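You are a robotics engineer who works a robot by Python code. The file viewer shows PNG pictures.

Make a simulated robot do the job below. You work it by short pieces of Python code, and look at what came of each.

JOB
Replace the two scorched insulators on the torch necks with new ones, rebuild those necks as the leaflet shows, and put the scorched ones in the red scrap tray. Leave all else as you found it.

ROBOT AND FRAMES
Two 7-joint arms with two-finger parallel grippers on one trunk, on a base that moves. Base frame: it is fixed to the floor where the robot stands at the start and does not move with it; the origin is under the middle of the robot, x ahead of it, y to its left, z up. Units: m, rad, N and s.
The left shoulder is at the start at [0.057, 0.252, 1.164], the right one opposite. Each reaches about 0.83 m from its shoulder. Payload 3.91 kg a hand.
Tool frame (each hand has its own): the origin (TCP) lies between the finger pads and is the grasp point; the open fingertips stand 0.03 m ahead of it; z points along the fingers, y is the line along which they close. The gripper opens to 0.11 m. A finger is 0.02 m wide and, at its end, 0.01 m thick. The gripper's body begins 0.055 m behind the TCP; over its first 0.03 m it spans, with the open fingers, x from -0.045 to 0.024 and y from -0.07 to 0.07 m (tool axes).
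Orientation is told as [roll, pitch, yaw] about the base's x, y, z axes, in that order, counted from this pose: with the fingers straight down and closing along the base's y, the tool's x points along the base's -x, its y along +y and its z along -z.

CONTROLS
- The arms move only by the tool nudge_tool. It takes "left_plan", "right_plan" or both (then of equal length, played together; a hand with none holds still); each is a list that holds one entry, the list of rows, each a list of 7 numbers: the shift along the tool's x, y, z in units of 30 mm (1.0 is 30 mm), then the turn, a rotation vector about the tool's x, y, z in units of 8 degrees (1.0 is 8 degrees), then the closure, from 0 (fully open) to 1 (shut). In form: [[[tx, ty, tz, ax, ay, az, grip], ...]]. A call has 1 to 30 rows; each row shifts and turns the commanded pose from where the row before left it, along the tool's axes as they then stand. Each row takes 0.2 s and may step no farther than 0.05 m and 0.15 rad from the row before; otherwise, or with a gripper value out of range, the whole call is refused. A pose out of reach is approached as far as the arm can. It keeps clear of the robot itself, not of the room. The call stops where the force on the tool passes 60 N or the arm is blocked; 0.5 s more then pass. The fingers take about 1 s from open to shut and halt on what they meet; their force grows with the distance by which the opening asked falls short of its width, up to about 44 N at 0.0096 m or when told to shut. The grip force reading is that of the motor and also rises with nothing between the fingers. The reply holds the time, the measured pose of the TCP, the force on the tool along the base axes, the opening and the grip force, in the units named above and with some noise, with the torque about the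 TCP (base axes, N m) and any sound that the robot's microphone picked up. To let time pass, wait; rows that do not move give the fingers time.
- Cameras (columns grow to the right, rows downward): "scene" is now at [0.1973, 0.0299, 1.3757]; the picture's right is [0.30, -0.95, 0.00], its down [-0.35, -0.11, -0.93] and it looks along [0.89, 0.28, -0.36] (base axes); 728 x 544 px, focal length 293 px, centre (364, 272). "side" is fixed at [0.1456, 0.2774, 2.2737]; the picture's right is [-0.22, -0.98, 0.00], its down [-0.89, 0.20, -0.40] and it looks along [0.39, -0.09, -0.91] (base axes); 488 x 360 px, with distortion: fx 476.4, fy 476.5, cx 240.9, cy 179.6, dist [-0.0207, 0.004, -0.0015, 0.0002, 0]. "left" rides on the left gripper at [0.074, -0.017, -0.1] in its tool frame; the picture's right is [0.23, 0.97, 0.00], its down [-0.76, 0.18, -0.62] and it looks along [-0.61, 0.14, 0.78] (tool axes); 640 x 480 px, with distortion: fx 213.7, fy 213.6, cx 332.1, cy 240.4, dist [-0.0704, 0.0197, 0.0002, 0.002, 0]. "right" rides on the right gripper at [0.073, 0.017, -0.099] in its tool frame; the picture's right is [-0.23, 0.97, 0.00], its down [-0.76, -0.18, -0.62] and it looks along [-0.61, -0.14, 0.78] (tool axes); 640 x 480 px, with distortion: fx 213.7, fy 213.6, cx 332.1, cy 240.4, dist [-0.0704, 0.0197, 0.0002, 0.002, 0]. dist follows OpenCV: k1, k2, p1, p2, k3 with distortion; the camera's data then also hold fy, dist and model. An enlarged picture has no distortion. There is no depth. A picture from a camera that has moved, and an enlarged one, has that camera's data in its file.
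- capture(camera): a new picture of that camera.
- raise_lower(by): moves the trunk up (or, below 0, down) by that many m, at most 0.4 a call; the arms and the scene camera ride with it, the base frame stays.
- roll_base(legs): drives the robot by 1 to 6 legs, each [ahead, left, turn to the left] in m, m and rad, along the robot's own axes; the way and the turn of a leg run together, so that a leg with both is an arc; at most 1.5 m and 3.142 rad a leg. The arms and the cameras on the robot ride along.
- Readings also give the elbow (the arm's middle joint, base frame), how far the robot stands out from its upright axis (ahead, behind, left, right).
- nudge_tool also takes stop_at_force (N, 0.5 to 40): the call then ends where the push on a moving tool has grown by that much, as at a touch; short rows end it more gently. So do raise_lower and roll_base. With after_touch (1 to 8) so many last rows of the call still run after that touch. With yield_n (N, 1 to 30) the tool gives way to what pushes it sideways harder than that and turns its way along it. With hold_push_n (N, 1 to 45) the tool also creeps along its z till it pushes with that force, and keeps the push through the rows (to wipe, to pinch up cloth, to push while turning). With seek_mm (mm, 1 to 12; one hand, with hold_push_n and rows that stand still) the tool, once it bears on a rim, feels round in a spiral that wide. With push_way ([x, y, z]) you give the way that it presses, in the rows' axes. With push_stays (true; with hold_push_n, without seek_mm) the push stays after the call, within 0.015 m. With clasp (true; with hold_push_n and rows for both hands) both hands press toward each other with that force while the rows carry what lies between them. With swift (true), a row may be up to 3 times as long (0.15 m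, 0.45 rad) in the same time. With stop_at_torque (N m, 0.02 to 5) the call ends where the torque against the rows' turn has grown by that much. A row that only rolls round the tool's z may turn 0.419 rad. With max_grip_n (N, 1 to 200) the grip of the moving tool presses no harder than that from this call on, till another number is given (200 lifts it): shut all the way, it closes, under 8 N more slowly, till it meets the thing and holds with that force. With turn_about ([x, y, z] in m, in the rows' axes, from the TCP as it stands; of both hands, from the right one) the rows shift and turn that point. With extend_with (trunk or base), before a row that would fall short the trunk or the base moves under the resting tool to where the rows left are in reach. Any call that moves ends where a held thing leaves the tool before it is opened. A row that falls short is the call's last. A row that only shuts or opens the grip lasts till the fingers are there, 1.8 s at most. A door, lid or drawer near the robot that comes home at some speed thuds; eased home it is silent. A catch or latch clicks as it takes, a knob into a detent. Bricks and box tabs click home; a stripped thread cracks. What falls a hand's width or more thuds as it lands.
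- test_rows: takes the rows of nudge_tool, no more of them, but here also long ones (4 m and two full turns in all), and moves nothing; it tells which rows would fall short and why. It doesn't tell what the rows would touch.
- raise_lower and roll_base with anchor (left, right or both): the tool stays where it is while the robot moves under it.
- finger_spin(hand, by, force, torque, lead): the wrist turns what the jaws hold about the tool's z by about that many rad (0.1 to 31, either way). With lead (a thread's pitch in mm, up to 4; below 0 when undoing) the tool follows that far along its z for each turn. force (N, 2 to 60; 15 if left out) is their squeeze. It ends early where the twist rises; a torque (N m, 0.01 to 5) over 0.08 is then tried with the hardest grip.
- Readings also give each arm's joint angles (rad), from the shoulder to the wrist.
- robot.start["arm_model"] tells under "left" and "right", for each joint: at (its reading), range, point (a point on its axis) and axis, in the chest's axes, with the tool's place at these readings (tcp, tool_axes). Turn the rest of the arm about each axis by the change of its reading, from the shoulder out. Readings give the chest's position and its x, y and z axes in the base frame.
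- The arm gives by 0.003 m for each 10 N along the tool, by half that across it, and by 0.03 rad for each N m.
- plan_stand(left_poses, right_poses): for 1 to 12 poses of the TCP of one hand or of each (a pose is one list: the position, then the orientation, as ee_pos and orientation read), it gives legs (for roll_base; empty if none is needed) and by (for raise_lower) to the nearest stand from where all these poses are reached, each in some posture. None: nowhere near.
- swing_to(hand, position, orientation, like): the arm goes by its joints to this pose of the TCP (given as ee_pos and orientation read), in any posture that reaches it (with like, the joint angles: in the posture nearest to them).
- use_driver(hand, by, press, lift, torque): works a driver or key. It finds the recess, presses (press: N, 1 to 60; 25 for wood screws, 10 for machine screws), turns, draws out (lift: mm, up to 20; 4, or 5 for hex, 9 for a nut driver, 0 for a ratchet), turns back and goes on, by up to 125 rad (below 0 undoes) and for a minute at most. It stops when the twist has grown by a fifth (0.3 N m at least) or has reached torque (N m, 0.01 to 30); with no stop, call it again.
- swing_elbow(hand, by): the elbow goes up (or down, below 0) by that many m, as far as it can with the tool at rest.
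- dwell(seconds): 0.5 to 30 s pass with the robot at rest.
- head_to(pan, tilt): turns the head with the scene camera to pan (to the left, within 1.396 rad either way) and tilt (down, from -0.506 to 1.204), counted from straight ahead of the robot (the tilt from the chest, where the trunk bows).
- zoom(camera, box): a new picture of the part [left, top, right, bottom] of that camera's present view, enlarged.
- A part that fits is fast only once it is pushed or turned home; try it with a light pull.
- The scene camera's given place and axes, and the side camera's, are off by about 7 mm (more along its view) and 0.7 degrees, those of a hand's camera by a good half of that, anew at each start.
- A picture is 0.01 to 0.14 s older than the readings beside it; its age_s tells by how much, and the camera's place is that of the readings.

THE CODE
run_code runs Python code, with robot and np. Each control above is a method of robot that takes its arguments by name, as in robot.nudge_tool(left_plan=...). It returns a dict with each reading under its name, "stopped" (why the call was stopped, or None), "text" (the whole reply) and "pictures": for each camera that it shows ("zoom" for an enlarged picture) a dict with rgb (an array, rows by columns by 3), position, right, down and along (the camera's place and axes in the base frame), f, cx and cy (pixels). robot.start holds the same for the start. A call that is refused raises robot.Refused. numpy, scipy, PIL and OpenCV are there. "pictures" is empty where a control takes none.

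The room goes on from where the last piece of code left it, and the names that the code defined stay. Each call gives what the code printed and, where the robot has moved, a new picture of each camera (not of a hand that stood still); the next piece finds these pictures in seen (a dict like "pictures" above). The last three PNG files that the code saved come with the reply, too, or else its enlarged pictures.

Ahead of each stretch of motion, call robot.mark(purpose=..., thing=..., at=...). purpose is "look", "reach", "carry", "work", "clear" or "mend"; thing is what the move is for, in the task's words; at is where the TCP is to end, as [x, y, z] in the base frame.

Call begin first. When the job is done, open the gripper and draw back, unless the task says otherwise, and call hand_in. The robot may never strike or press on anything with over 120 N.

Request:
begin()

```text
The code runs in /workdir/runs/start0.
time_s: 0.0
left_ee_pos: [0.3779, 0.2106, 1.2072]
left_orientation: [-0.002, 0.001, 0.0]
left_wrist_force: [0.1, 0.0, 0.8]
left_moment: [0.03, -0.01, -0.02]
left_finger_gap: 0.1101
left_grip_force: 0.3
left_joint angles: [2.564, 0.838, -1.503, 1.993, 2.14, -1.843, 1.25]
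left_elbow: [0.2599, 0.4772, 1.3023]
right_ee_pos: [0.408, -0.1422, 1.287]
right_orientation: [0.002, -0.004, 0.0]
right_wrist_force: [0.1, -1.2, 0.3]
right_moment: [-0.02, -0.02, 0.0]
right_finger_gap: 0.1099
right_grip_force: 0.0
right_joint angles: [2.559, 0.532, -1.344, 1.628, -1.002, 2.011, -1.855]
right_elbow: [0.3066, -0.3959, 1.3302]
trunk travel left (down, up): [-0.425, 0.089]
robot x, y, heading: [-0.0, -0.0, 0.004]
stands out: [0.454, 0.28, 0.545, 0.468]
chest position: [0.0396, -0.0008, 1.1715]
chest axes: [[0.913, 0.0, -0.4079], [0.0, 1.0, 0.0], [0.4079, 0.0, 0.913]]
head pan, tilt: [0.302, 0.372]
at 0 s; pictures: scene, right, left, side
```

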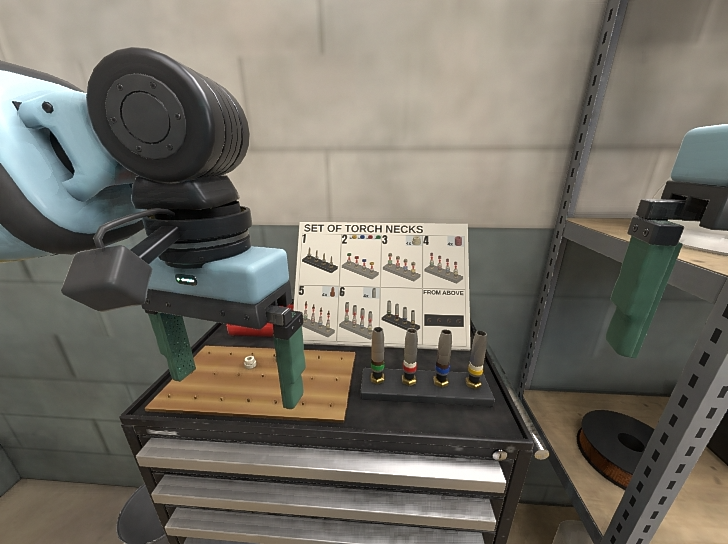

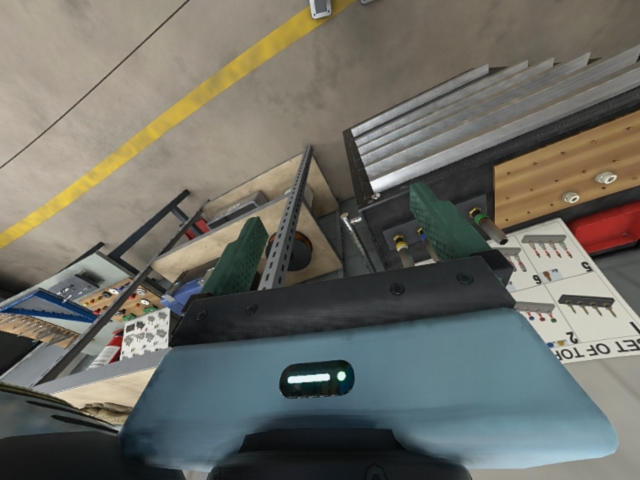

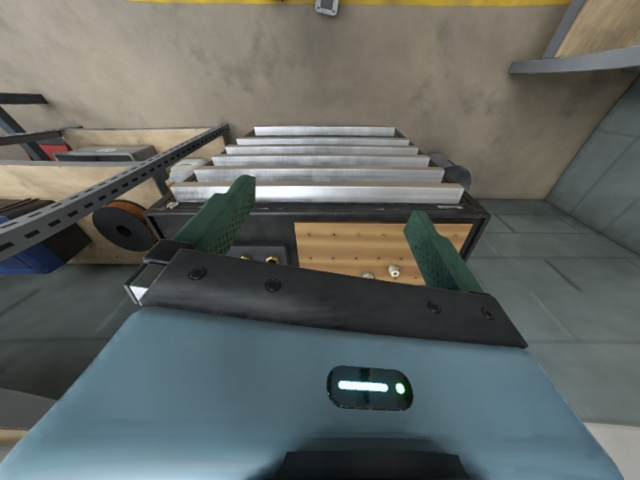

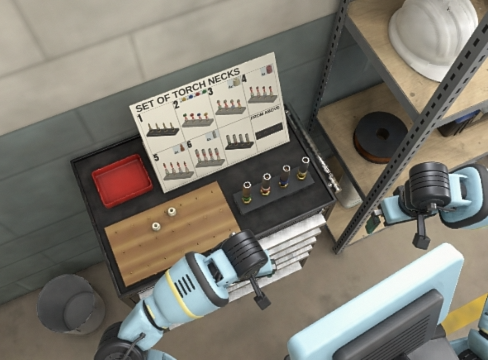

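```python
from PIL import Image
import cv2
def save(p,name):
    Image.fromarray(np.asarray(p['rgb']).astype(np.uint8)).save(name)
r=robot.zoom(camera='scene',box=[290,215,480,355]); z1=r['pictures']['zoom']; save(z1,'leaf.png')
print({k:(v if k!='rgb' else v.shape) for k,v in z1.items()})
r=robot.zoom(camera='scene',box=[355,315,505,415]); z2=r['pictures']['zoom']; save(z2,'necks.png')
r=robot.zoom(camera='side',box=[80,130,330,300]); z3=r['pictures']['zoom']; save(z3,'side.png')
print(robot.start.keys())
print(robot.start['arm_model'])
for k,v in robot.start['pictures'].items(): print(k,{a:(b if a!='rgb' else b.shape) for a,b in v.items()})
```

```text
{'position': array([0.1973, 0.0299, 1.3757]), 'right': array([ 0.2971, -0.9549,  0.    ]), 'down': array([-0.347 , -0.108 , -0.9316]), 'along': array([ 0.8896,  0.2768, -0.3634]), 'f': 1123.2, 'cx': 283.5, 'cy': 222.2, 'age_s': 0.026, 'rgb': (544, 728, 3)}
dict_keys(['stopped', 'text', 'time_s', 'left_ee_pos', 'left_orientation', 'left_wrist_force', 'left_moment', 'left_finger_gap', 'left_grip_force', 'left_joint angles', 'left_elbow', 'right_ee_pos', 'right_orientation', 'right_wrist_force', 'right_moment', 'right_finger_gap', 'right_grip_force', 'right_joint angles', 'right_elbow', 'trunk travel left (down, up)', 'robot x, y, heading', 'stands out', 'chest position', 'chest axes', 'head pan, tilt', 'pictures', 'arm_model'])
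{'left': {'at': [2.56424, 0.83828, -1.50325, 1.99317, 2.13995, -1.84289, 1.25035], 'range': [[-1.15192, 2.96706], [-0.40143, 2.56563], [-2.56563, 2.56563], [0.03491, 2.51327], [-2.86234, 2.86234], [-2.00713, 2.00713], [-3.00197, 3.00197]], 'point': [[0.02, 0.182, 0.0], [0.02, 0.252, 0.0], [0.0564, 0.3262, 0.0559], [0.1519, 0.4794, 0.2062], [0.1827, 0.4018, 0.2661], [0.2178, 0.211, 0.3436], [0.2403, 0.2109, 0.2934]], 'axis': [[0.0, -1.0, 0.0], [-0.8379, 0.0, 0.5459], [-0.365, -0.7435, -0.5603], [0.8634, -0.0451, -0.5026], [-0.1681, 0.9134, -0.3708], [-0.866, -0.3166, -0.3871], [-0.4084, 0.0011, 0.9128]], 'slides': [False, False, False, False, False, False, False], 'tcp': [0.2954, 0.2108, 0.1701], 'tool_axes': [[-0.9128, -0.0017, -0.4084], [-0.0011, 1.0, -0.0017], [0.4084, -0.0011, -0.9128]]}, 'right': {'at': [2.55935, 0.5318, -1.34478, 1.62874, -1.00147, 2.00992, -1.85528], 'range': [[-1.15192, 2.96706], [-0.40143, 2.56563], [-2.56563, 2.56563], [0.03491, 2.51327], [-2.86234, 2.86234], [-2.00713, 2.00713], [-3.00197, 3.00197]], 'point': [[0.02, -0.182, 0.0], [0.02, -0.252, 0.0], [0.0673, -0.3026, 0.0719], [0.1803, -0.3956, 0.2556], [0.2002, -0.324, 0.3266], [0.2121, -0.1427, 0.4297], [0.2347, -0.1426, 0.3796]], 'axis': [[0.0, -1.0, 0.0], [0.8352, 0.0, -0.5499], [0.4739, -0.5071, 0.7199], [-0.8765, -0.1932, 0.441], [0.057, 0.8679, 0.4934], [-0.8752, 0.2813, -0.3937], [0.4106, 0.0015, -0.9118]], 'slides': [False, False, False, False, False, False, False], 'tcp': [0.2901, -0.1424, 0.2565], 'tool_axes': [[-0.9118, 0.0006, -0.4106], [-0.0001, 1.0, 0.0016], [0.4106, 0.0015, -0.9118]]}}
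scene {'position': array([0.1973, 0.0299, 1.3757]), 'right': array([ 0.2971, -0.9549,  0.    ]), 'down': array([-0.347 , -0.108 , -0.9316]), 'along': array([ 0.8896,  0.2768, -0.3634]), 'f': 293.2, 'cx': 364.0, 'cy': 272.0, 'age_s': 0.026, 'rgb': (544, 728, 3)}
right {'position': array([ 0.3358, -0.1263,  1.3879]), 'right': array([0.2279, 0.9737, 0.0045]), 'down': array([ 0.7592, -0.1806,  0.6253]), 'along': array([ 0.6097, -0.139 , -0.7803]), 'f': 213.7, 'cx': 332.1, 'cy': 240.4, 'fy': 213.6, 'dist': array([-0.0704,  0.0197,  0.0002,  0.002 ,  0.    ]), 'model': 'radial', 'age_s': 0.042, 'rgb': (480, 640, 3)}
left {'position': array([0.3035, 0.1937, 1.3073]), 'right': array([-0.2291,  0.9734, -0.0012]), 'down': array([0.7607, 0.1798, 0.6238]), 'along': array([ 0.6074,  0.142 , -0.7816]), 'f': 213.7, 'cx': 332.1, 'cy': 240.4, 'fy': 213.6, 'dist': array([-0.0704,  0.0197,  0.0002,  0.002 ,  0.    ]), 'model': 'radial', 'age_s': 0.017, 'rgb': (480, 640, 3)}
side {'position': array([0.1456, 0.2774, 2.2737]), 'right': array([-0.2169, -0.9762,  0.    ]), 'down': array([-0.8928,  0.1984, -0.4043]), 'along': array([ 0.3947, -0.0877, -0.9146]), 'f': 476.4, 'cx': 240.9, 'cy': 179.6, 'fy': 476.5, 'dist': array([-0.0207,  0.004 , -0.0015,  0.0002,  0.    ]), 'model': 'radial', 'age_s': 0.03, 'rgb': (360, 488, 3)}
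at 0 s; pictures: leaf.png, necks.png, side.png
```

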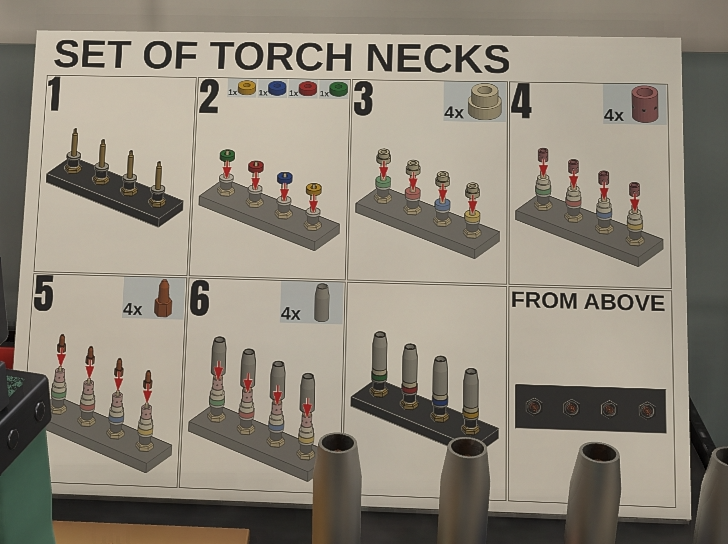

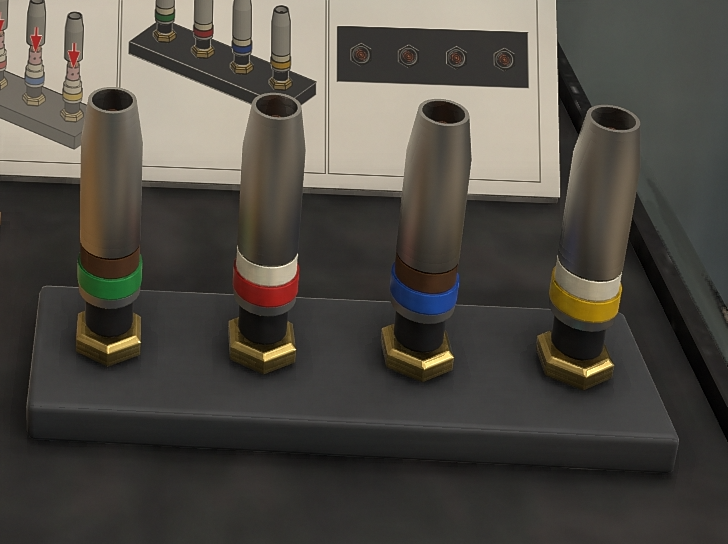

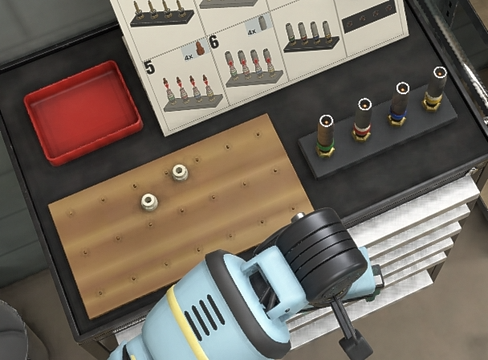

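```python
def Z(cam,box,name):
    r=robot.zoom(camera=cam,box=box); z=r['pictures']['zoom']; save(z,name); return z
Z('scene',[298,230,388,292],'a.png');Z('scene',[380,230,475,292],'b.png');Z('scene',[292,282,388,346],'c.png')
```

```text
at 0 s; pictures: a.png, b.png, c.png
```

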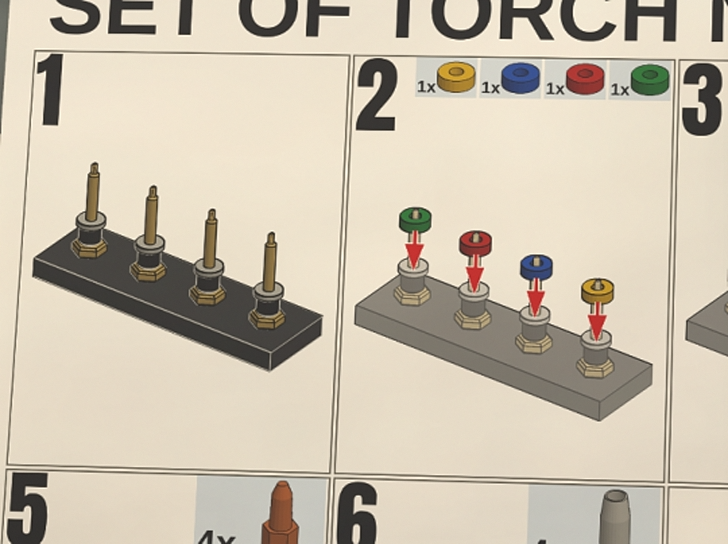

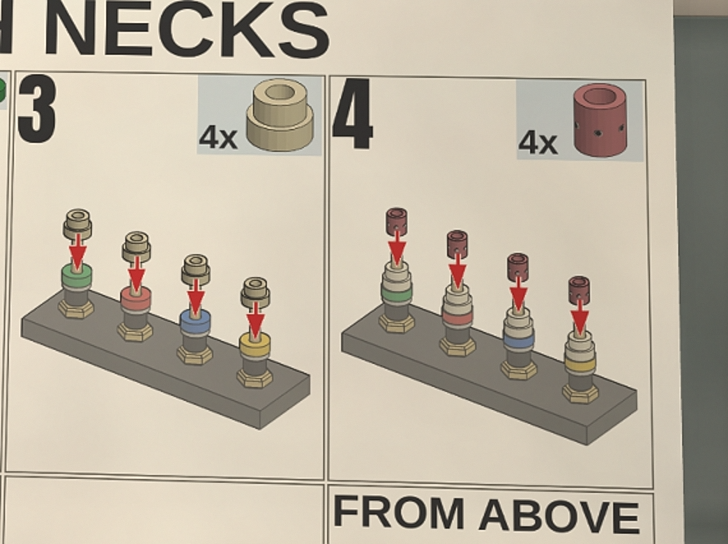

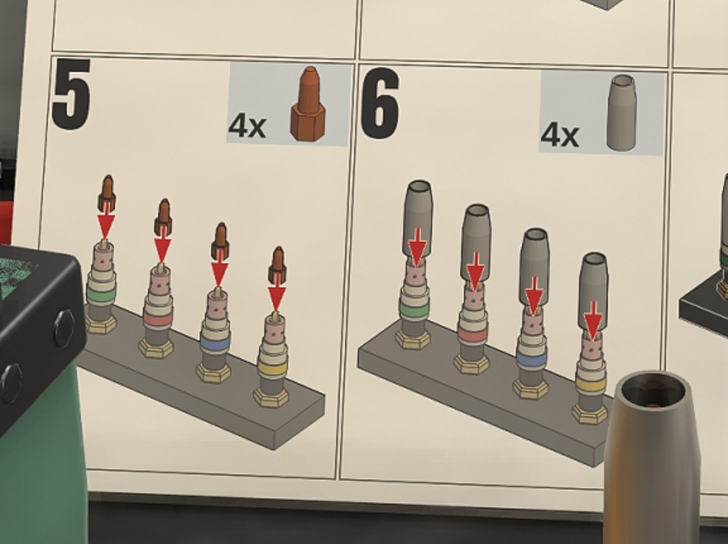

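```python
zb=Z('scene',[140,330,360,430],'a.png');zb2=Z('scene',[200,335,300,400],'b.png');zs=Z('side',[95,170,250,290],'c.png')
for z in (zb,zb2,zs): print({k:(v if k!='rgb' else v.shape) for k,v in z.items()})
```

```text
{'position': array([0.1973, 0.0299, 1.3757]), 'right': array([ 0.2971, -0.9549,  0.    ]), 'down': array([-0.347 , -0.108 , -0.9316]), 'along': array([ 0.8896,  0.2768, -0.3634]), 'f': 970.1, 'cx': 741.2, 'cy': -85.4, 'age_s': 0.026, 'rgb': (544, 728, 3)}
{'position': array([0.1973, 0.0299, 1.3757]), 'right': array([ 0.2971, -0.9549,  0.    ]), 'down': array([-0.347 , -0.108 , -0.9316]), 'along': array([ 0.8896,  0.2768, -0.3634]), 'f': 2134.1, 'cx': 1193.9, 'cy': -423.2, 'age_s': 0.026, 'rgb': (544, 728, 3)}
{'position': array([0.1456, 0.2774, 2.2737]), 'right': array([-0.2169, -0.9762,  0.    ]), 'down': array([-0.8928,  0.1984, -0.4043]), 'along': array([ 0.3947, -0.0877, -0.9146]), 'f': 1421.5, 'cx': 448.8, 'cy': 28.6, 'age_s': 0.03, 'rgb': (360, 488, 3)}
at 0 s; pictures: a.png, b.png, c.png
```

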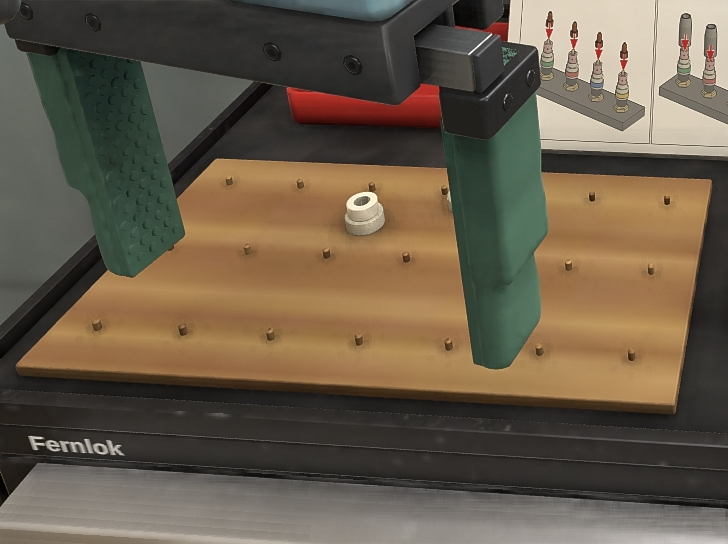

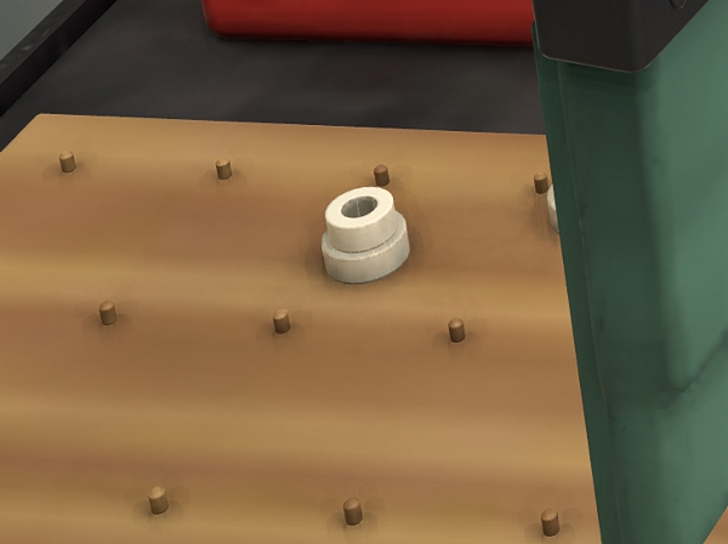

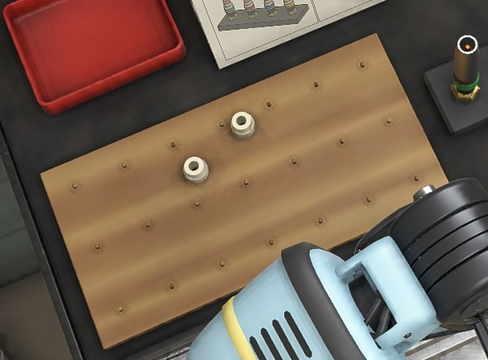

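```python
from scipy.spatial.transform import Rotation as Rot
from scipy.optimize import least_squares
def Rc(p):
    M=np.array([p['right'],p['down'],p['along']],float)
    U,_,Vt=np.linalg.svd(M); return U@Vt
def KD(p):
    K=np.array([[p['f'],0,p['cx']],[0,p.get('fy',p['f']),p['cy']],[0,0,1.]]); D=np.array(p.get('dist',np.zeros(5)),float); return K,D
def ray(p,u,v):
    K,D=KD(p); n=cv2.undistortPoints(np.array([[[u,v]]],float),K,D)[0,0]
    d=Rc(p).T@np.array([n[0],n[1],1.]); return np.array(p['position'],float),d/np.linalg.norm(d)
def proj(p,P):
    K,D=KD(p); Q=(np.atleast_2d(P)-p['position'])@Rc(p).T
    return cv2.projectPoints(Q.reshape(-1,1,3),np.zeros(3),np.zeros(3),K,D)[0].reshape(-1,2)
def tri(obs):
    A=np.zeros((3,3));b=np.zeros(3);rs=[ray(*o) for o in obs]
    for o,d in rs:
        M=np.eye(3)-np.outer(d,d);A+=M;b+=M@o
    P=np.linalg.solve(A,b); return P,[round(float(np.linalg.norm(np.cross(P-o,d))),4) for o,d in rs]
def onz(p,u,v,z):
    o,d=ray(p,u,v); return o+d*(z-o[2])/d[2]
np.set_printoptions(precision=4,suppress=True,linewidth=160)
for a,b in zip([(113,99),(277,104),(445,111),(615,118)],[(326,121),(365,104),(403,88),(440,72)]):
    print('nozzle top',tri([(z2,*a),(z3,*b)]))
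print('ins',tri([(zb2,358,206),(zs,195,165)]))
for a,b in [((217,159),(41,173)),((711,180),(376,33)),((16,366),(105,347))]:
    print('board',tri([(zb,*a),(zs,*b)]))
zs2=Z('side',[220,140,330,222],'a.png')
zr=Z('right',[440,130,640,280],'b.png')
zl=Z('left',[220,190,480,300],'c.png')
```

```text
nozzle top (array([0.6423, 0.1461, 1.0827]), [0.005, 0.005])
nozzle top (array([0.6544, 0.0866, 1.0848]), [0.005, 0.005])
nozzle top (array([0.6656, 0.0277, 1.0865]), [0.0056, 0.0056])
nozzle top (array([ 0.6773, -0.0305,  1.088 ]), [0.006, 0.006])
ins (array([0.6207, 0.4212, 0.9725]), [0.0006, 0.0006])
board (array([0.6515, 0.5713, 0.9526]), [0.0004, 0.0004])
board (array([0.7279, 0.2208, 0.9556]), [0.0038, 0.0038])
board (array([0.4694, 0.5319, 0.95  ]), [0.0018, 0.0018])
at 0 s; pictures: a.png, b.png, c.png
```

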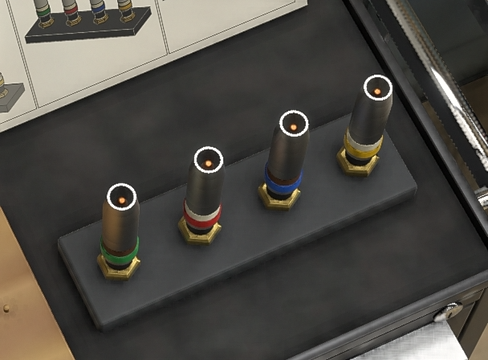

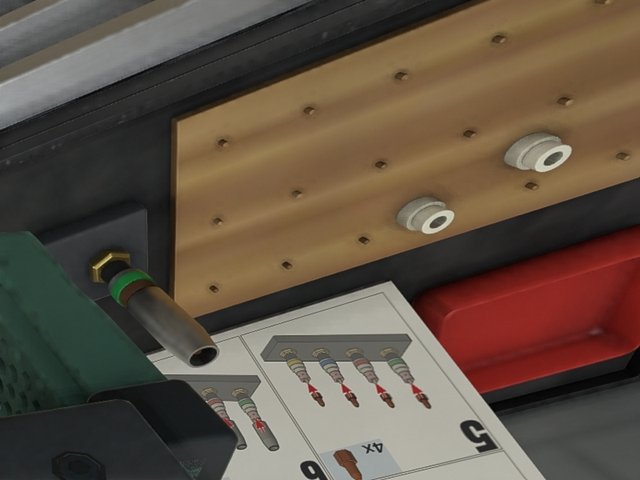

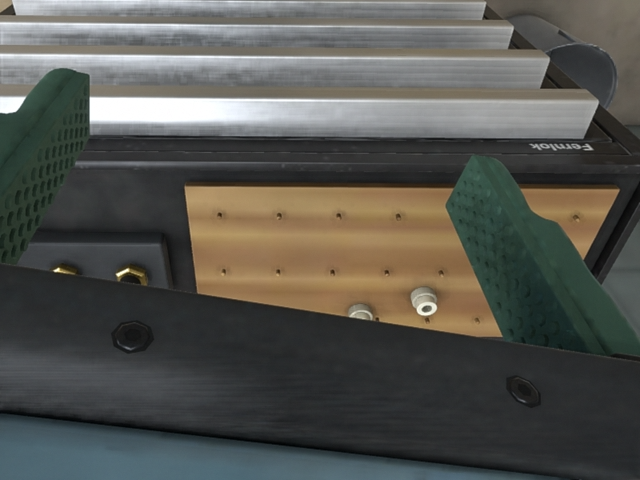

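```python
T0={}
def tile(cam,cu,cv,k=6,name=None):
    W,H={'scene':(728,544),'side':(488,360),'left':(640,480),'right':(640,480)}[cam]
    w,h=W/k,H/k
    l=min(max(cu-w/2,0),W-w);t=min(max(cv-h/2,0),H-h)
    z=robot.zoom(camera=cam,box=[l,t,l+w,t+h])['pictures']['zoom']
    if name: save(z,name)
    return z
T0['sc_n']=tile('scene',412,360,6,'a.png')
T0['sc_n2']=tile('scene',445,362,6)
T0['sc_b1']=tile('scene',200,380,6)
T0['sc_b2']=tile('scene',305,385,6,'b.png')
T0['sd_n']=tile('side',275,182,6,'c.png')
T0['sd_b1']=tile('side',140,240,6)
T0['sd_b2']=tile('side',195,210,6)
T0['sd_t']=tile('side',122,180,6)
T0['r1']=tile('right',520,205,6);T0['r2']=tile('right',590,170,6);T0['r3']=tile('right',420,245,6)
T0['l1']=tile('left',335,245,6);T0['l2']=tile('left',260,245,6)
print({k:(v['f'],v['cx'],v['cy']) for k,v in T0.items()})
```

```text
{'sc_n': (1757.9, 76.2, -255.7), 'sc_n2': (1757.9, -121.7, -267.7), 'sc_b1': (1757.9, 1347.5, -375.6), 'sc_b2': (1757.9, 717.8, -405.6), 'sd_n': (2852.5, 39.6, 165.1), 'sd_b1': (2837.1, 846.2, -181.1), 'sd_b2': (2848.8, 518.8, -2.6), 'sd_t': (2843.8, 955.1, 176.7), 'r1': (1164.2, -750.1, 445.1), 'r2': (1201.9, -1182.3, 659.7), 'r3': (1238.9, -200.7, 212.5), 'l1': (1271.9, 302.8, 212.2), 'l2': (1239.9, 749.3, 212.5)}
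at 0 s; pictures: a.png, b.png, c.png
```

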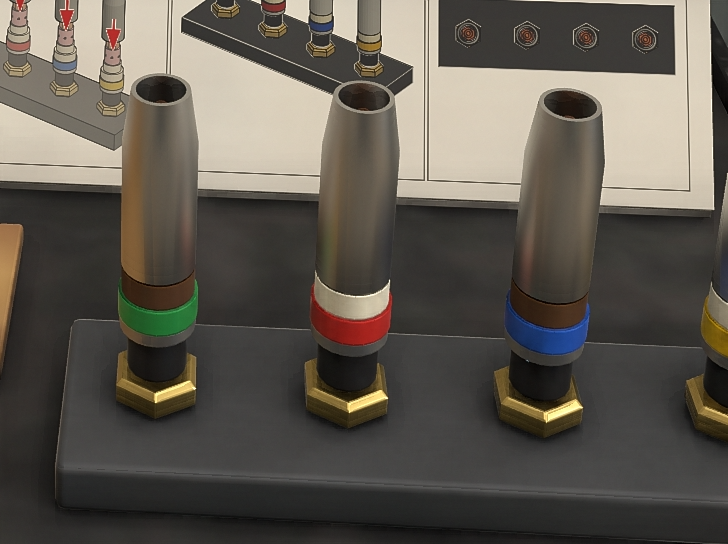

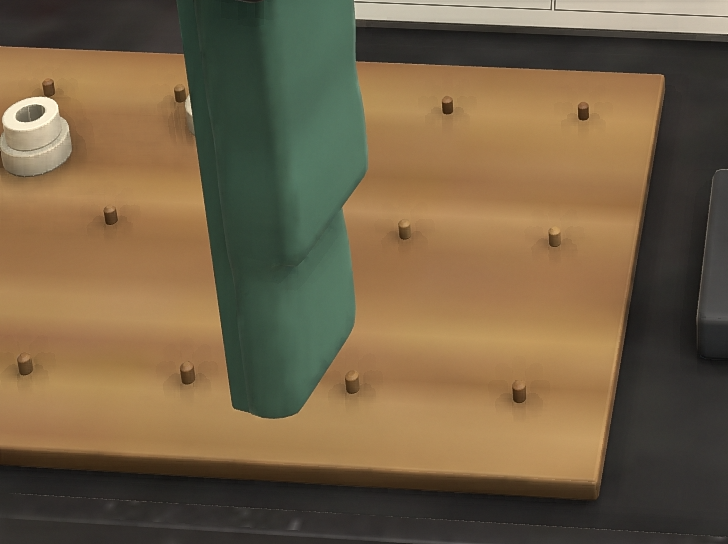

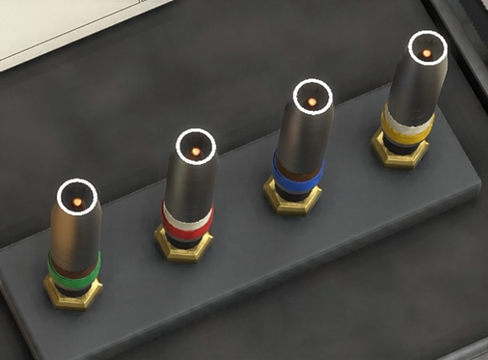

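```python
save(T0['r1'],'a.png');save(T0['l1'],'b.png');save(T0['sd_b2'],'c.png')
```

```text
at 0 s; pictures: a.png, b.png, c.png
```

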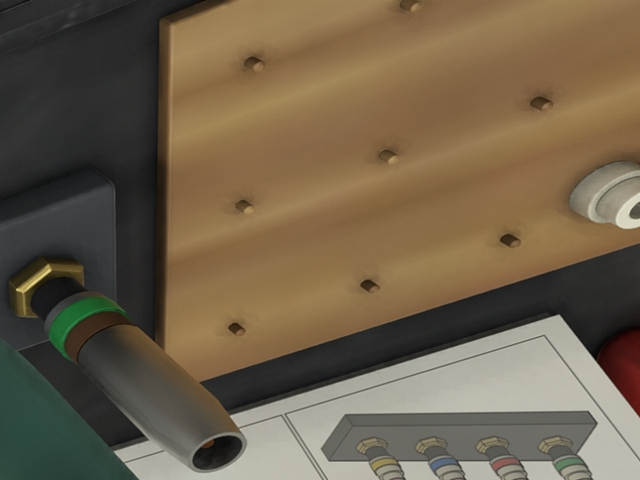

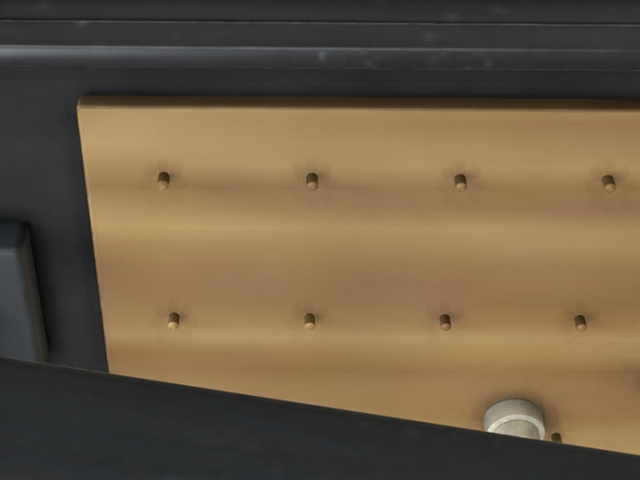

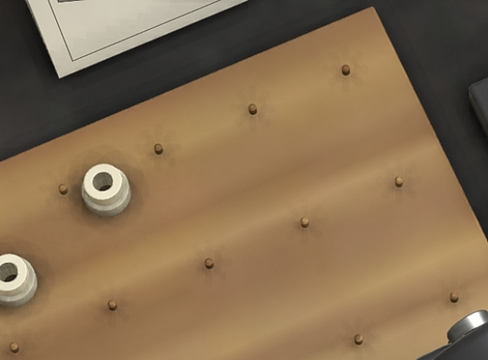

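```python
CAL={c:np.zeros(6) for c in ['scene','side','left','right']}
def cp(p,cam,cal=None):
    c=(cal or CAL)[cam]; R=Rc(p); q=dict(p)
    R2=Rot.from_rotvec(c[3:]).as_matrix().T@R
    q['position']=np.array(p['position'])+R.T@c[:3]; q['right'],q['down'],q['along']=R2; return q
OBS=[]
def add(cam,p,d):
    for k,uv in d.items(): OBS.append((cam,{a:b for a,b in p.items() if a!='rgb'},k,np.array(uv,float)))
add('scene',T0['sc_b2'],{(0,0):(519,385),(1,0):(352,375),(2,0):(187,366),(3,0):(25,357),(0,1):(555,231),(1,1):(404,224),(3,1):(110,209),(0,2):(583,105),(1,2):(447,100),(3,2):(180,89),(4,2):(48,82)})
add('scene',zb2,{(6,2):(67,156),(5,2):(223,164),(5,1):(107,306),(4,1):(281,315),(5,0):(157,491),'IB':(358,206)})
add('right',T0['r1'],{(0,0):(258,66),(1,0):(415,6),(0,1):(249,209),(1,1):(393,159),(2,1):(546,105),(0,2):(240,332),(1,2):(373,288),(2,2):(515,242),'G':(219,452)})
add('right',zr,{'IA':(438,222),'IB':(553,158)})
add('left',T0['l1'],{(0,0):(163,184),(1,0):(312,185),(2,0):(461,186),(3,0):(610,187),(0,1):(173,324),(1,1):(309,325),(2,1):(446,325),(3,1):(581,326)})
add('left',zl,{'IB':(427,308),(6,0):(577,219)})
add('side',T0['sd_b2'],{(0,2):(346,68),(1,2):(252,107),(2,2):(158,147),(3,2):(63,187),(0,1):(399,180),(1,1):(305,221),(2,1):(209,262),(3,1):(112,304),(4,1):(14,346),(0,0):(455,296),(1,0):(358,338),'IA':(103,181)})
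add('side',zs,{'IB':(195,165),(6,2):(74,186),(6,1):(98,246),(6,0):(121,309)})
add('scene',T0['sc_n'],{'G':(159,88),'R':(366,96),'B':(571,104)})
add('scene',z2,{'Y':(615,118)})
add('side',T0['sd_n'],{'G':(77,197),'R':(196,146),'B':(312,97),'Y':(427,48)})
G0=dict(peg=[0.56,0.22,0.96,0.21,0.05,0.065],neck=[0.642,0.146,1.085,0.21,0.06],IA=[0.66,0.37],IB=[0.62,0.42],iz=[0.972])
def pts(g,k):
    if isinstance(k,tuple):
        x,y,z,a,du,dv=g['peg']; return np.array([x,y,z])+k[0]*du*np.array([-np.sin(a),np.cos(a),0])+k[1]*dv*np.array([np.cos(a),np.sin(a),0])
    if k in 'GRBY':
        x,y,z,a,d=g['neck']; return np.array([x,y,z])-'GRBY'.index(k)*d*np.array([-np.sin(a),np.cos(a),0])
    if k in('IA','IB'): return np.array([*g[k],g['iz'][0]])
    return np.array(g[k])
def BA(G0,extra=None,show=True):
    keys=list(G0); cams=list(CAL)
    def unp(x):
        cal={c:x[6*i:6*i+6] for i,c in enumerate(cams)}; n=6*len(cams); g={}
        for k in keys: g[k]=x[n:n+len(G0[k])]; n+=len(G0[k])
        return cal,g
    def res(x):
        cal,g=unp(x); r=[]
        for cam,p,k,uv in OBS: r+=list((proj(cp(p,cam,cal),pts(g,k))[0]-uv)/p.get('sig',1.5))
        for c in cams:
            s=1 if c in('scene','side') else 0.55
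            r+=list(cal[c][:3]/(s*np.array([.004,.004,.006])))+list(cal[c][3:]/(s*0.008))
        if extra: r+=list(extra(cal,g))
        return np.array(r)
    x0=np.concatenate([CAL[c] for c in cams]+[np.array(G0[k],float) for k in keys])
    s=least_squares(res,x0,x_scale=0.01); cal,g=unp(s.x)
    sd=np.sqrt(np.diag(np.linalg.pinv(s.jac.T@s.jac))); cs,gs=unp(sd)
    if show:
        for c in cams: print(c,cal[c],cs[c])
        for k in keys: print(k,g[k],gs[k])
        rr=s.fun[:2*len(OBS)].reshape(-1,2); print('rms',np.sqrt((rr**2).mean()),[(OBS[i][0],OBS[i][2],rr[i].round(1)) for i in range(len(OBS)) if np.abs(rr[i]).max()>2])
    return cal,g
cal,G=BA(G0); CAL.update(cal)
```

```text
scene [-0.0043 -0.0477  0.0008 -0.1118  0.0247  0.0258] [0.0021 0.0022 0.0024 0.0035 0.0034 0.0023]
side [ 0.0092 -0.0128  0.0031 -0.0214  0.0094  0.0023] [0.0036 0.0035 0.0052 0.003  0.003  0.0034]
left [-0.0011 -0.0109  0.0127  0.0262 -0.0015  0.0091] [0.0018 0.0018 0.0025 0.0036 0.0036 0.003 ]
right [ 0.0021 -0.005   0.0007  0.0308 -0.0035 -0.0285] [0.0018 0.0017 0.0024 0.0032 0.0028 0.0029]
peg [0.5519 0.203  0.9517 0.2077 0.0489 0.0597] [0.0028 0.0021 0.0037 0.0032 0.0003 0.0004]
neck [0.6212 0.1308 1.0819 0.2056 0.0603] [0.003  0.0019 0.003  0.0052 0.0004]
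IA [0.6358 0.3527] [0.0034 0.0028]
IB [0.6006 0.4067] [0.0033 0.003 ]
iz [0.9647] [0.0038]
rms 9.106348290383233 [('scene', (0, 0), array([-0.2, -5.1])), ('scene', (1, 0), array([ 7.6, -3. ])), ('scene', (2, 0), array([15.1, -1.4])), ('scene', (3, 0), array([21.7,  0.1])), ('scene', (0, 1), array([-5.4, -2.8])), ('scene', (3, 1), array([10.3,  1.1])), ('scene', (0, 2), array([-8.3, -2.9])), ('scene', (1, 2), array([-4.7, -2.5])), ('scene', (4, 2), array([4.9, 0.7])), ('scene', (6, 2), array([12. ,  2.5])), ('scene', (5, 2), array([9.1, 0.6])), ('scene', (5, 1), array([23.2,  4. ])), ('scene', (4, 1), array([17.6,  2.3])), ('scene', (5, 0), array([-85.4,  -2.7])), ('scene', 'IB', array([3.3, 2. ])), ('right', (1, 0), array([-1. ,  4.1])), ('right', (0, 1), array([-0.4, -3.5])), ('right', (0, 2), array([-0.2, -6. ])), ('right', (1, 2), array([ 0.3, -3.7])), ('right', 'G', array([1.8, 4.5])), ('right', 'IB', array([3.2, 2.2])), ('left', (0, 1), array([-0.7, -2.4])), ('left', (1, 1), array([-0. , -2.2])), ('left', 'IB', array([3.2, 0.1])), ('side', (0, 2), array([-1.9,  6.8])), ('side', (1, 2), array([0.3, 6.4])), ('side', (2, 2), array([1.7, 5.7])), ('side', (3, 2), array([3. , 5.2])), ('side', (0, 1), array([-4.9,  1.1])), ('side', (1, 1), array([-3.5,  0.1])), ('side', (4, 1), array([ 2.3, -2.1])), ('side', (0, 0), array([-9. , -5.3])), ('side', (1, 0), array([-6.4, -6. ])), ('side', 'IB', array([-2.2,  1.3])), ('side', (6, 2), array([4.8, 1. ])), ('side', (6, 1), array([ 2.6, -2.2])), ('side', (6, 0), array([ 1.5, -6.2])), ('scene', 'G', array([-0.7,  3.6])), ('scene', 'R', array([-3.6,  2.3])), ('scene', 'B', array([-3.2,  1. ])), ('scene', 'Y', array([-3.9,  0. ])), ('side', 'G', array([ 2.5, -1.7])), ('side', 'R', array([ 3.2, -1.6])), ('side', 'B', array([ 4.6, -2.3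])), ('side', 'Y', array([ 5.5, -2.4]))]
at 0 s; pictures: none, as the robot has not moved
```

```python
for i,o in enumerate(OBS):
    if o[0]=='scene' and o[2]==(5,0): OBS[i]=(o[0],o[1],(4,0),o[3])
for c in CAL: CAL[c]=np.zeros(6)
cal,G=BA(G0); CAL.update(cal)
sc=cp(T0['sc_n'],'scene')
def hz(p,u,v,xy):
    # height where the ray passes the vertical line at xy, and miss distance
    o,d=ray(p,u,v); t=((np.array(xy[:2])-o[:2])@d[:2])/(d[:2]@d[:2]); P=o+t*d; return P[2],np.linalg.norm(P[:2]-xy[:2])
g=pts(G,'G'); dep=(g-sc['position'])@sc['along']; print('G',g,'depth',dep,'mm/px',dep/sc['f']*1000)
fr=(sc['position']-g)[:2];fr/=np.linalg.norm(fr)
for nm,(u,v),rad in [('nozzle bottom',(158,286),.012),('ins bottom',(158,308),.012),('ring bottom',(157,335),.013),('collar bottom',(157,346),.012),('nut bottom',(157,418),.014)]:
    print(nm,hz(sc,u,v,g[:2]+fr*rad))
sd=cp(T0['sd_t'],'side'); save(T0['sd_t'],'a.png')
print(robot.start['text'])
```

```text
scene [-0.0001  0.0017  0.0097  0.0038  0.0041  0.0063] [0.002  0.0023 0.0023 0.0032 0.0033 0.002 ]
side [ 0.0007 -0.0016 -0.0021  0.0048  0.0048 -0.0051] [0.0036 0.0036 0.0052 0.003  0.003  0.0033]
left [-0.0008  0.0012  0.0016 -0.0032 -0.0003  0.0019] [0.0018 0.0018 0.0025 0.0036 0.0035 0.003 ]
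right [-0.0003 -0.002  -0.0045  0.0032  0.0056 -0.0028] [0.0018 0.0018 0.0024 0.0031 0.0027 0.0028]
peg [0.5704 0.2068 0.9668 0.2211 0.0502 0.0652] [0.0029 0.0021 0.0036 0.0032 0.0003 0.0004]
neck [0.6464 0.1417 1.0852 0.219  0.0604] [0.0031 0.002  0.003  0.0055 0.0004]
IA [0.6587 0.3617] [0.0035 0.0028]
IB [0.6222 0.4134] [0.0034 0.0031]
iz [0.9802] [0.0037]
rms 0.3414992926138925 []
G [0.6464 0.1417 1.0852] depth 0.5260228420521387 mm/px 0.2992336549588365
nozzle bottom (np.float64(1.0226427348275895), np.float64(0.00013537055808415446))
ins bottom (np.float64(1.014421652992249), np.float64(0.0002369630163848748))
ring bottom (np.float64(1.005023734827554), np.float64(5.4058798561205446e-05))
collar bottom (np.float64(0.9999941365368692), np.float64(0.00010524101634502079))
nut bottom (np.float64(0.9737112170493367), np.float64(0.0004445573834041303))
time_s: 0.0
left_ee_pos: [0.3779, 0.2106, 1.2072]
left_orientation: [-0.002, 0.001, 0.0]
left_wrist_force: [0.1, 0.0, 0.8]
left_moment: [0.03, -0.01, -0.02]
left_finger_gap: 0.1101
left_grip_force: 0.3
left_joint angles: [2.564, 0.838, -1.503, 1.993, 2.14, -1.843, 1.25]
left_elbow: [0.2599, 0.4772, 1.3023]
right_ee_pos: [0.408, -0.1422, 1.287]
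right_orientation: [0.002, -0.004, 0.0]
right_wrist_force: [0.1, -1.2, 0.3]
right_moment: [-0.02, -0.02, 0.0]
right_finger_gap: 0.1099
right_grip_force: 0.0
right_joint angles: [2.559, 0.532, -1.344, 1.628, -1.002, 2.011, -1.855]
right_elbow: [0.3066, -0.3959, 1.3302]
trunk travel left (down, up): [-0.425, 0.089]
robot x, y, heading: [-0.0, -0.0, 0.004]
stands out: [0.454, 0.28, 0.545, 0.468]
chest position: [0.0396, -0.0008, 1.1715]
chest axes: [[0.913, 0.0, -0.4079], [0.0, 1.0, 0.0], [0.4079, 0.0, 0.913]]
head pan, tilt: [0.302, 0.372]
at 0 s; pictures: a.png
```

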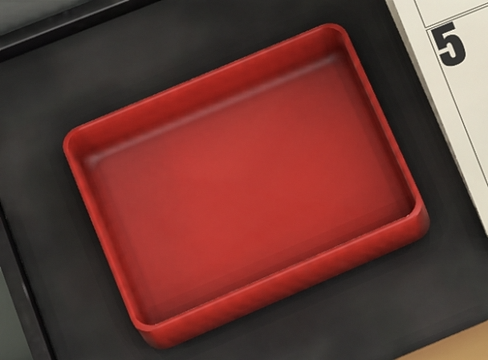

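```python
S=robot.start['pictures']; ss=cp(S['scene'],'scene'); sdd=cp(S['side'],'side')
print('tray',[onz(sd,u,v,0.985) for u,v in [(66,135),(340,22),(424,212),(143,335)]])
for nm,a,b in [('leaf TL',(300,223),(129,106)),('leaf TR',(467,226),(273,52)),('leaf BR',(470,352),(288,143)),('cart FR',(533,446),(336,196)),('cart FL',(121,417),(121,296))]:
    print(nm,tri([(ss,*a),(sdd,*b)]))
print('post floor',onz(sdd,336,252,0), 'post',tri([(ss,690,420),(sdd,400,170)]))
print('post from left cam', onz(cp(S['left'],'left'),228,127,0.0), onz(cp(S['right'],'right'),310,147,0.0))
print('robot bit',onz(cp(S['left'],'left'),327,14,0.1))
YAW=0.22
def P(p,yaw=YAW): return [*map(float,p),0,0,yaw]
g,b=pts(G,'G'),pts(G,'B')
L=[P([g[0],g[1],1.16]),P([g[0],g[1],1.04]),P([b[0],b[1],1.16]),P([b[0],b[1],1.04]),P([*G['IA'],0.995]),P([*G['IB'],0.995]),P([0.75,0.5,1.03]),P([0.57,0.21,0.995]),P([0.63,0.22,0.995]),P([0.55,0.31,0.995])]
r=robot.plan_stand(left_poses=L); print(r['text'])
print(robot.plan_stand(left_poses=L,right_poses=L[:4])['text'])
```

```text
tray [array([0.8254, 0.574 , 0.985 ]), array([0.8597, 0.4322, 0.985 ]), array([0.746 , 0.4052, 0.985 ]), array([0.7103, 0.5472, 0.985 ])]
leaf TL (array([0.8754, 0.4095, 1.2172]), [0.0003, 0.0003])
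leaf TR (array([ 0.9697, -0.002 ,  1.214 ]), [0.0003, 0.0003])
leaf BR (array([ 0.8151, -0.033 ,  0.954 ]), [0.0022, 0.0022])
cart FR (array([ 0.6187, -0.1324,  0.9279]), [0.0015, 0.0015])
cart FL (array([0.4457, 0.5367, 0.9647]), [0.0021, 0.0021])
post floor [ 0.6587 -0.3294 -0.    ] post (array([ 0.6189, -0.3035,  1.0385]), [0.0016, 0.0016])
post from left cam [ 0.6626 -0.3277  0.    ] [ 0.6558 -0.3312  0.    ]
robot bit [0.1119 0.1245 0.1   ]
legs: [[0.225, 0.0, 0.0]]
by: 0.0
legs: [[0.15, 0.075, 0.0]]
by: 0.0
at 0 s; pictures: scene, side
```

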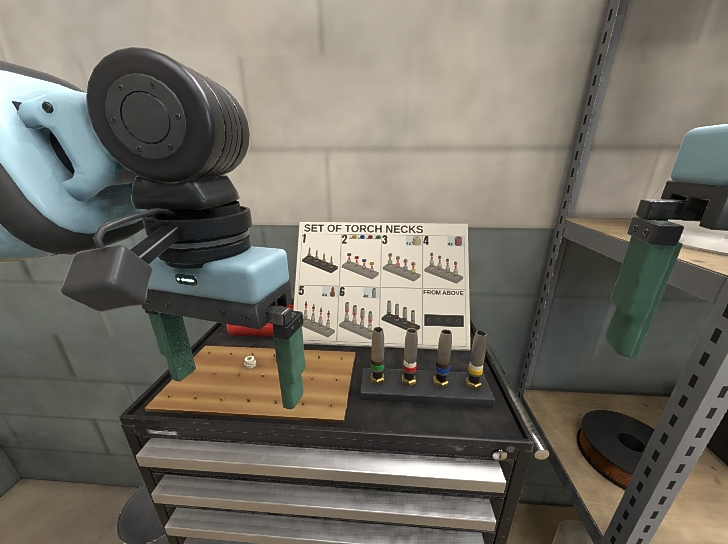

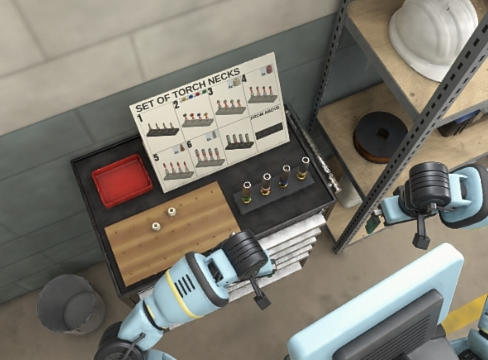

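```python
AM=robot.start['arm_model']
R0=np.diag([-1.,1,-1])
def Rof(o): return Rot.from_euler('xyz',o).as_matrix()@R0
def fk(hand,q,all=False):
    m=AM[hand]; R=np.eye(3); t=np.zeros(3); P_=[]
    for i in range(7):
        p=np.array(m['point'][i]); a=np.array(m['axis'][i]); a/=np.linalg.norm(a)
        P_.append(R@p+t)
        Ri=Rot.from_rotvec(a*(q[i]-m['at'][i])).as_matrix(); t=t+R@(p-Ri@p); R=R@Ri
    out=(R@np.array(m['tcp'])+t, R@np.array(m['tool_axes']).T)
    return (*out,np.array(P_)) if all else out
CP=np.array(robot.start['chest position']); CA=np.array(robot.start['chest axes']).T
print(CP+CA@fk('left',AM['left']['at'])[0], CA@fk('left',AM['left']['at'])[1])
def ik(hand,p,R,q0,stand=(0,0,0),dz=0):
    Rb=Rot.from_euler('z',stand[2]).as_matrix(); cp_=Rb@CP+[stand[0],stand[1],dz]; ca=Rb@CA
    rg=np.array(AM[hand]['range']); q0=np.array(q0)
    def f(q):
        a,b=fk(hand,q); return np.r_[(cp_+ca@a-p)*1000,Rot.from_matrix((ca@b)@R.T).as_rotvec()*300,(q-q0)*0.3]
    s=least_squares(f,np.clip(q0,rg[:,0]+.031,rg[:,1]-.031),bounds=(rg[:,0]+.03,rg[:,1]-.03))
    return s.x,np.linalg.norm(s.fun[:6]),cp_+fk(hand,s.x,True)[2]@ca.T
for st in [(0.2,0.04,0.0),(0.19,0.06,0.1),(0.2,0.02,0.1),(0.18,0.03,0.22)]:
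    print(st)
    q=AM['left']['at']
    for l in L:
        q1,e,J=ik('left',np.array(l[:3]),Rof(l[3:]),q,st); print('  ',np.round(l[:3],2),q1.round(2),round(e,1),J[3].round(2))
for p in [(0.3,-0.25,1.1),(0.25,-0.3,1.05),(0.27,-0.3,1.15),(0.28,-0.27,1.2)]:
    q1,e,J=ik('right',np.array(p),Rof([0,0,0]),AM['right']['at']); print(p,q1.round(2),round(e,1),J[3].round(2),J[5].round(2))
```

```text
[0.3787 0.21   1.2063] [[-1.     -0.0017  0.0005]
 [-0.0017  1.     -0.0011]
 [-0.0005 -0.0011 -1.    ]]
(0.2, 0.04, 0.0)
   [0.65 0.14 1.16] [ 2.47  0.5  -1.61  1.75  2.02 -1.68  1.49] 0.0 [0.53 0.42 1.3 ]
   [0.65 0.14 1.04] [ 2.27  0.53 -1.7   1.9   1.8  -1.51  1.56] 0.0 [0.55 0.43 1.24]
   [0.67 0.02 1.16] [ 2.45  0.14 -1.62  1.4   2.02 -1.66  1.49] 0.0 [0.56 0.31 1.31]
   [0.67 0.02 1.04] [ 2.26  0.17 -1.71  1.56  1.84 -1.49  1.58] 0.0 [0.58 0.32 1.25]
   [0.66 0.36 1.  ] [ 2.22  1.09 -1.78  1.96  1.66 -1.52  1.07] 0.0 [0.43 0.57 1.2 ]
   [0.62 0.41 1.  ] [ 2.24  1.28 -1.79  2.05  1.64 -1.56  0.97] 0.0 [0.38 0.6  1.19]
   [0.75 0.5  1.03] [ 2.25  1.04 -1.79  1.35  1.7  -1.6   0.52] 0.0 [0.45 0.56 1.21]
   [0.57 0.21 1.  ] [ 2.2   0.81 -1.73  2.28  1.68 -1.47  1.68] 0.0 [0.51 0.51 1.21]
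   [0.63 0.22 1.  ] [ 2.2   0.78 -1.74  2.07  1.68 -1.48  1.49] 0.0 [0.51 0.5  1.21]
   [0.55 0.31 1.  ] [ 2.24  1.17 -1.76  2.38  1.66 -1.53  1.42] 0.0 [0.41 0.59 1.2 ]
(0.19, 0.06, 0.1)
   [0.65 0.14 1.16] [ 2.45  0.3  -1.6   1.57  2.01 -1.67  1.41] 0.0 [0.51 0.41 1.31]
   [0.65 0.14 1.04] [ 2.26  0.33 -1.69  1.72  1.81 -1.5   1.49] 0.0 [0.53 0.43 1.24]
   [0.67 0.02 1.16] [ 2.44 -0.08 -1.61  1.16  2.01 -1.68  1.37] 0.0 [0.52 0.29 1.3 ]
   [0.67 0.02 1.04] [ 2.25 -0.04 -1.71  1.33  1.86 -1.49  1.46] 0.0 [0.55 0.31 1.24]
   [0.66 0.36 1.  ] [ 2.19  0.86 -1.77  1.83  1.68 -1.5   1.07] 0.0 [0.43 0.57 1.2 ]
   [0.62 0.41 1.  ] [ 2.21  1.05 -1.78  1.94  1.67 -1.52  1.  ] 0.0 [0.38 0.61 1.2 ]
   [0.75 0.5  1.03] [ 2.21  0.8  -1.78  1.2   1.73 -1.58  0.51] 0.0 [0.45 0.56 1.21]
   [0.57 0.21 1.  ] [ 2.19  0.6  -1.72  2.13  1.69 -1.45  1.63] 0.0 [0.49 0.51 1.22]
   [0.63 0.22 1.  ] [ 2.18  0.57 -1.74  1.91  1.7  -1.46  1.44] 0.0 [0.5  0.5  1.21]
   [0.55 0.31 1.  ] [ 2.21  0.93 -1.74  2.26  1.67 -1.49  1.43] 0.0 [0.41 0.59 1.21]
(0.2, 0.02, 0.1)
   [0.65 0.14 1.16] [ 2.45  0.42 -1.6   1.67  2.01 -1.68  1.39] 0.0 [0.5  0.41 1.3 ]
   [0.65 0.14 1.04] [ 2.26  0.45 -1.69  1.82  1.8  -1.51  1.47] 0.0 [0.52 0.42 1.24]
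   [0.67 0.02 1.16] [ 2.44  0.06 -1.61  1.33  2.01 -1.67  1.4 ] 0.0 [0.53 0.3  1.31]
   [0.67 0.02 1.04] [ 2.25  0.09 -1.7   1.49  1.84 -1.49  1.49] 0.0 [0.55 0.31 1.25]
   [0.66 0.36 1.  ] [ 2.2   0.96 -1.78  1.84  1.68 -1.51  0.98] 0.0 [0.42 0.55 1.2 ]
   [0.62 0.41 1.  ] [ 2.22  1.15 -1.79  1.93  1.66 -1.53  0.89] 0.0 [0.36 0.58 1.19]
   [0.75 0.5  1.03] [ 2.21  0.86 -1.78  1.17  1.72 -1.59  0.42] 0.0 [0.44 0.53 1.21]
   [0.57 0.21 1.  ] [ 2.2   0.73 -1.73  2.2   1.68 -1.47  1.57] 0.0 [0.47 0.5  1.21]
   [0.63 0.22 1.  ] [ 2.19  0.69 -1.74  1.98  1.69 -1.47  1.39] 0.0 [0.48 0.49 1.21]
   [0.55 0.31 1.  ] [ 2.22  1.07 -1.76  2.29  1.66 -1.51  1.32] 0.0 [0.39 0.57 1.2 ]
(0.18, 0.03, 0.22)
   [0.65 0.14 1.16] [ 2.43  0.2  -1.6   1.44  1.99 -1.68  1.26] 0.0 [0.47 0.39 1.3 ]
   [0.65 0.14 1.04] [ 2.24  0.23 -1.69  1.59  1.82 -1.51  1.33] 0.0 [0.48 0.4  1.24]
   [0.67 0.02 1.16] [ 2.43 -0.18 -1.61  1.02  2.   -1.7   1.22] 0.0 [0.49 0.26 1.3 ]
   [0.67 0.02 1.04] [ 2.24 -0.14 -1.7   1.21  1.86 -1.51  1.32] 0.0 [0.51 0.28 1.24]
   [0.66 0.36 1.  ] [ 2.17  0.7  -1.76  1.63  1.7  -1.49  0.91] 0.0 [0.4  0.53 1.21]
   [0.62 0.41 1.  ] [ 2.18  0.88 -1.77  1.74  1.68 -1.5   0.85] 0.0 [0.36 0.57 1.2 ]
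   [0.75 0.5  1.03] [ 2.17  0.53 -1.78  0.84  1.76 -1.59  0.29] 0.0 [0.44 0.49 1.21]
   [0.57 0.21 1.  ] [ 2.18  0.52 -1.72  2.    1.7  -1.45  1.46] 0.0 [0.44 0.49 1.22]
   [0.63 0.22 1.  ] [ 2.17  0.46 -1.73  1.76  1.72 -1.46  1.28] 0.0 [0.46 0.47 1.21]
   [0.55 0.31 1.  ] [ 2.19  0.82 -1.74  2.11  1.68 -1.49  1.26] 0.0 [0.37 0.56 1.21]
(0.3, -0.25, 1.1) [ 2.34  1.12 -1.43  2.45 -1.11  1.74 -1.76] 0.0 [ 0.22 -0.54  1.23] [ 0.3  -0.25  1.29]
(0.25, -0.3, 1.05) [ 2.94  1.33 -2.21  2.48 -1.15  1.61 -2.05] 45.3 [ 0.13 -0.57  1.24] [ 0.3  -0.31  1.25]
(0.27, -0.3, 1.15) [ 2.48  1.29 -1.34  2.43 -0.93  1.89 -1.88] 0.0 [ 0.16 -0.56  1.23] [ 0.27 -0.3   1.34]
(0.28, -0.27, 1.2) [ 2.54  1.11 -1.29  2.3  -0.83  1.94 -1.78] 0.0 [ 0.2  -0.54  1.26] [ 0.28 -0.27  1.39]
at 0 s; pictures: none, as the robot has not moved
```

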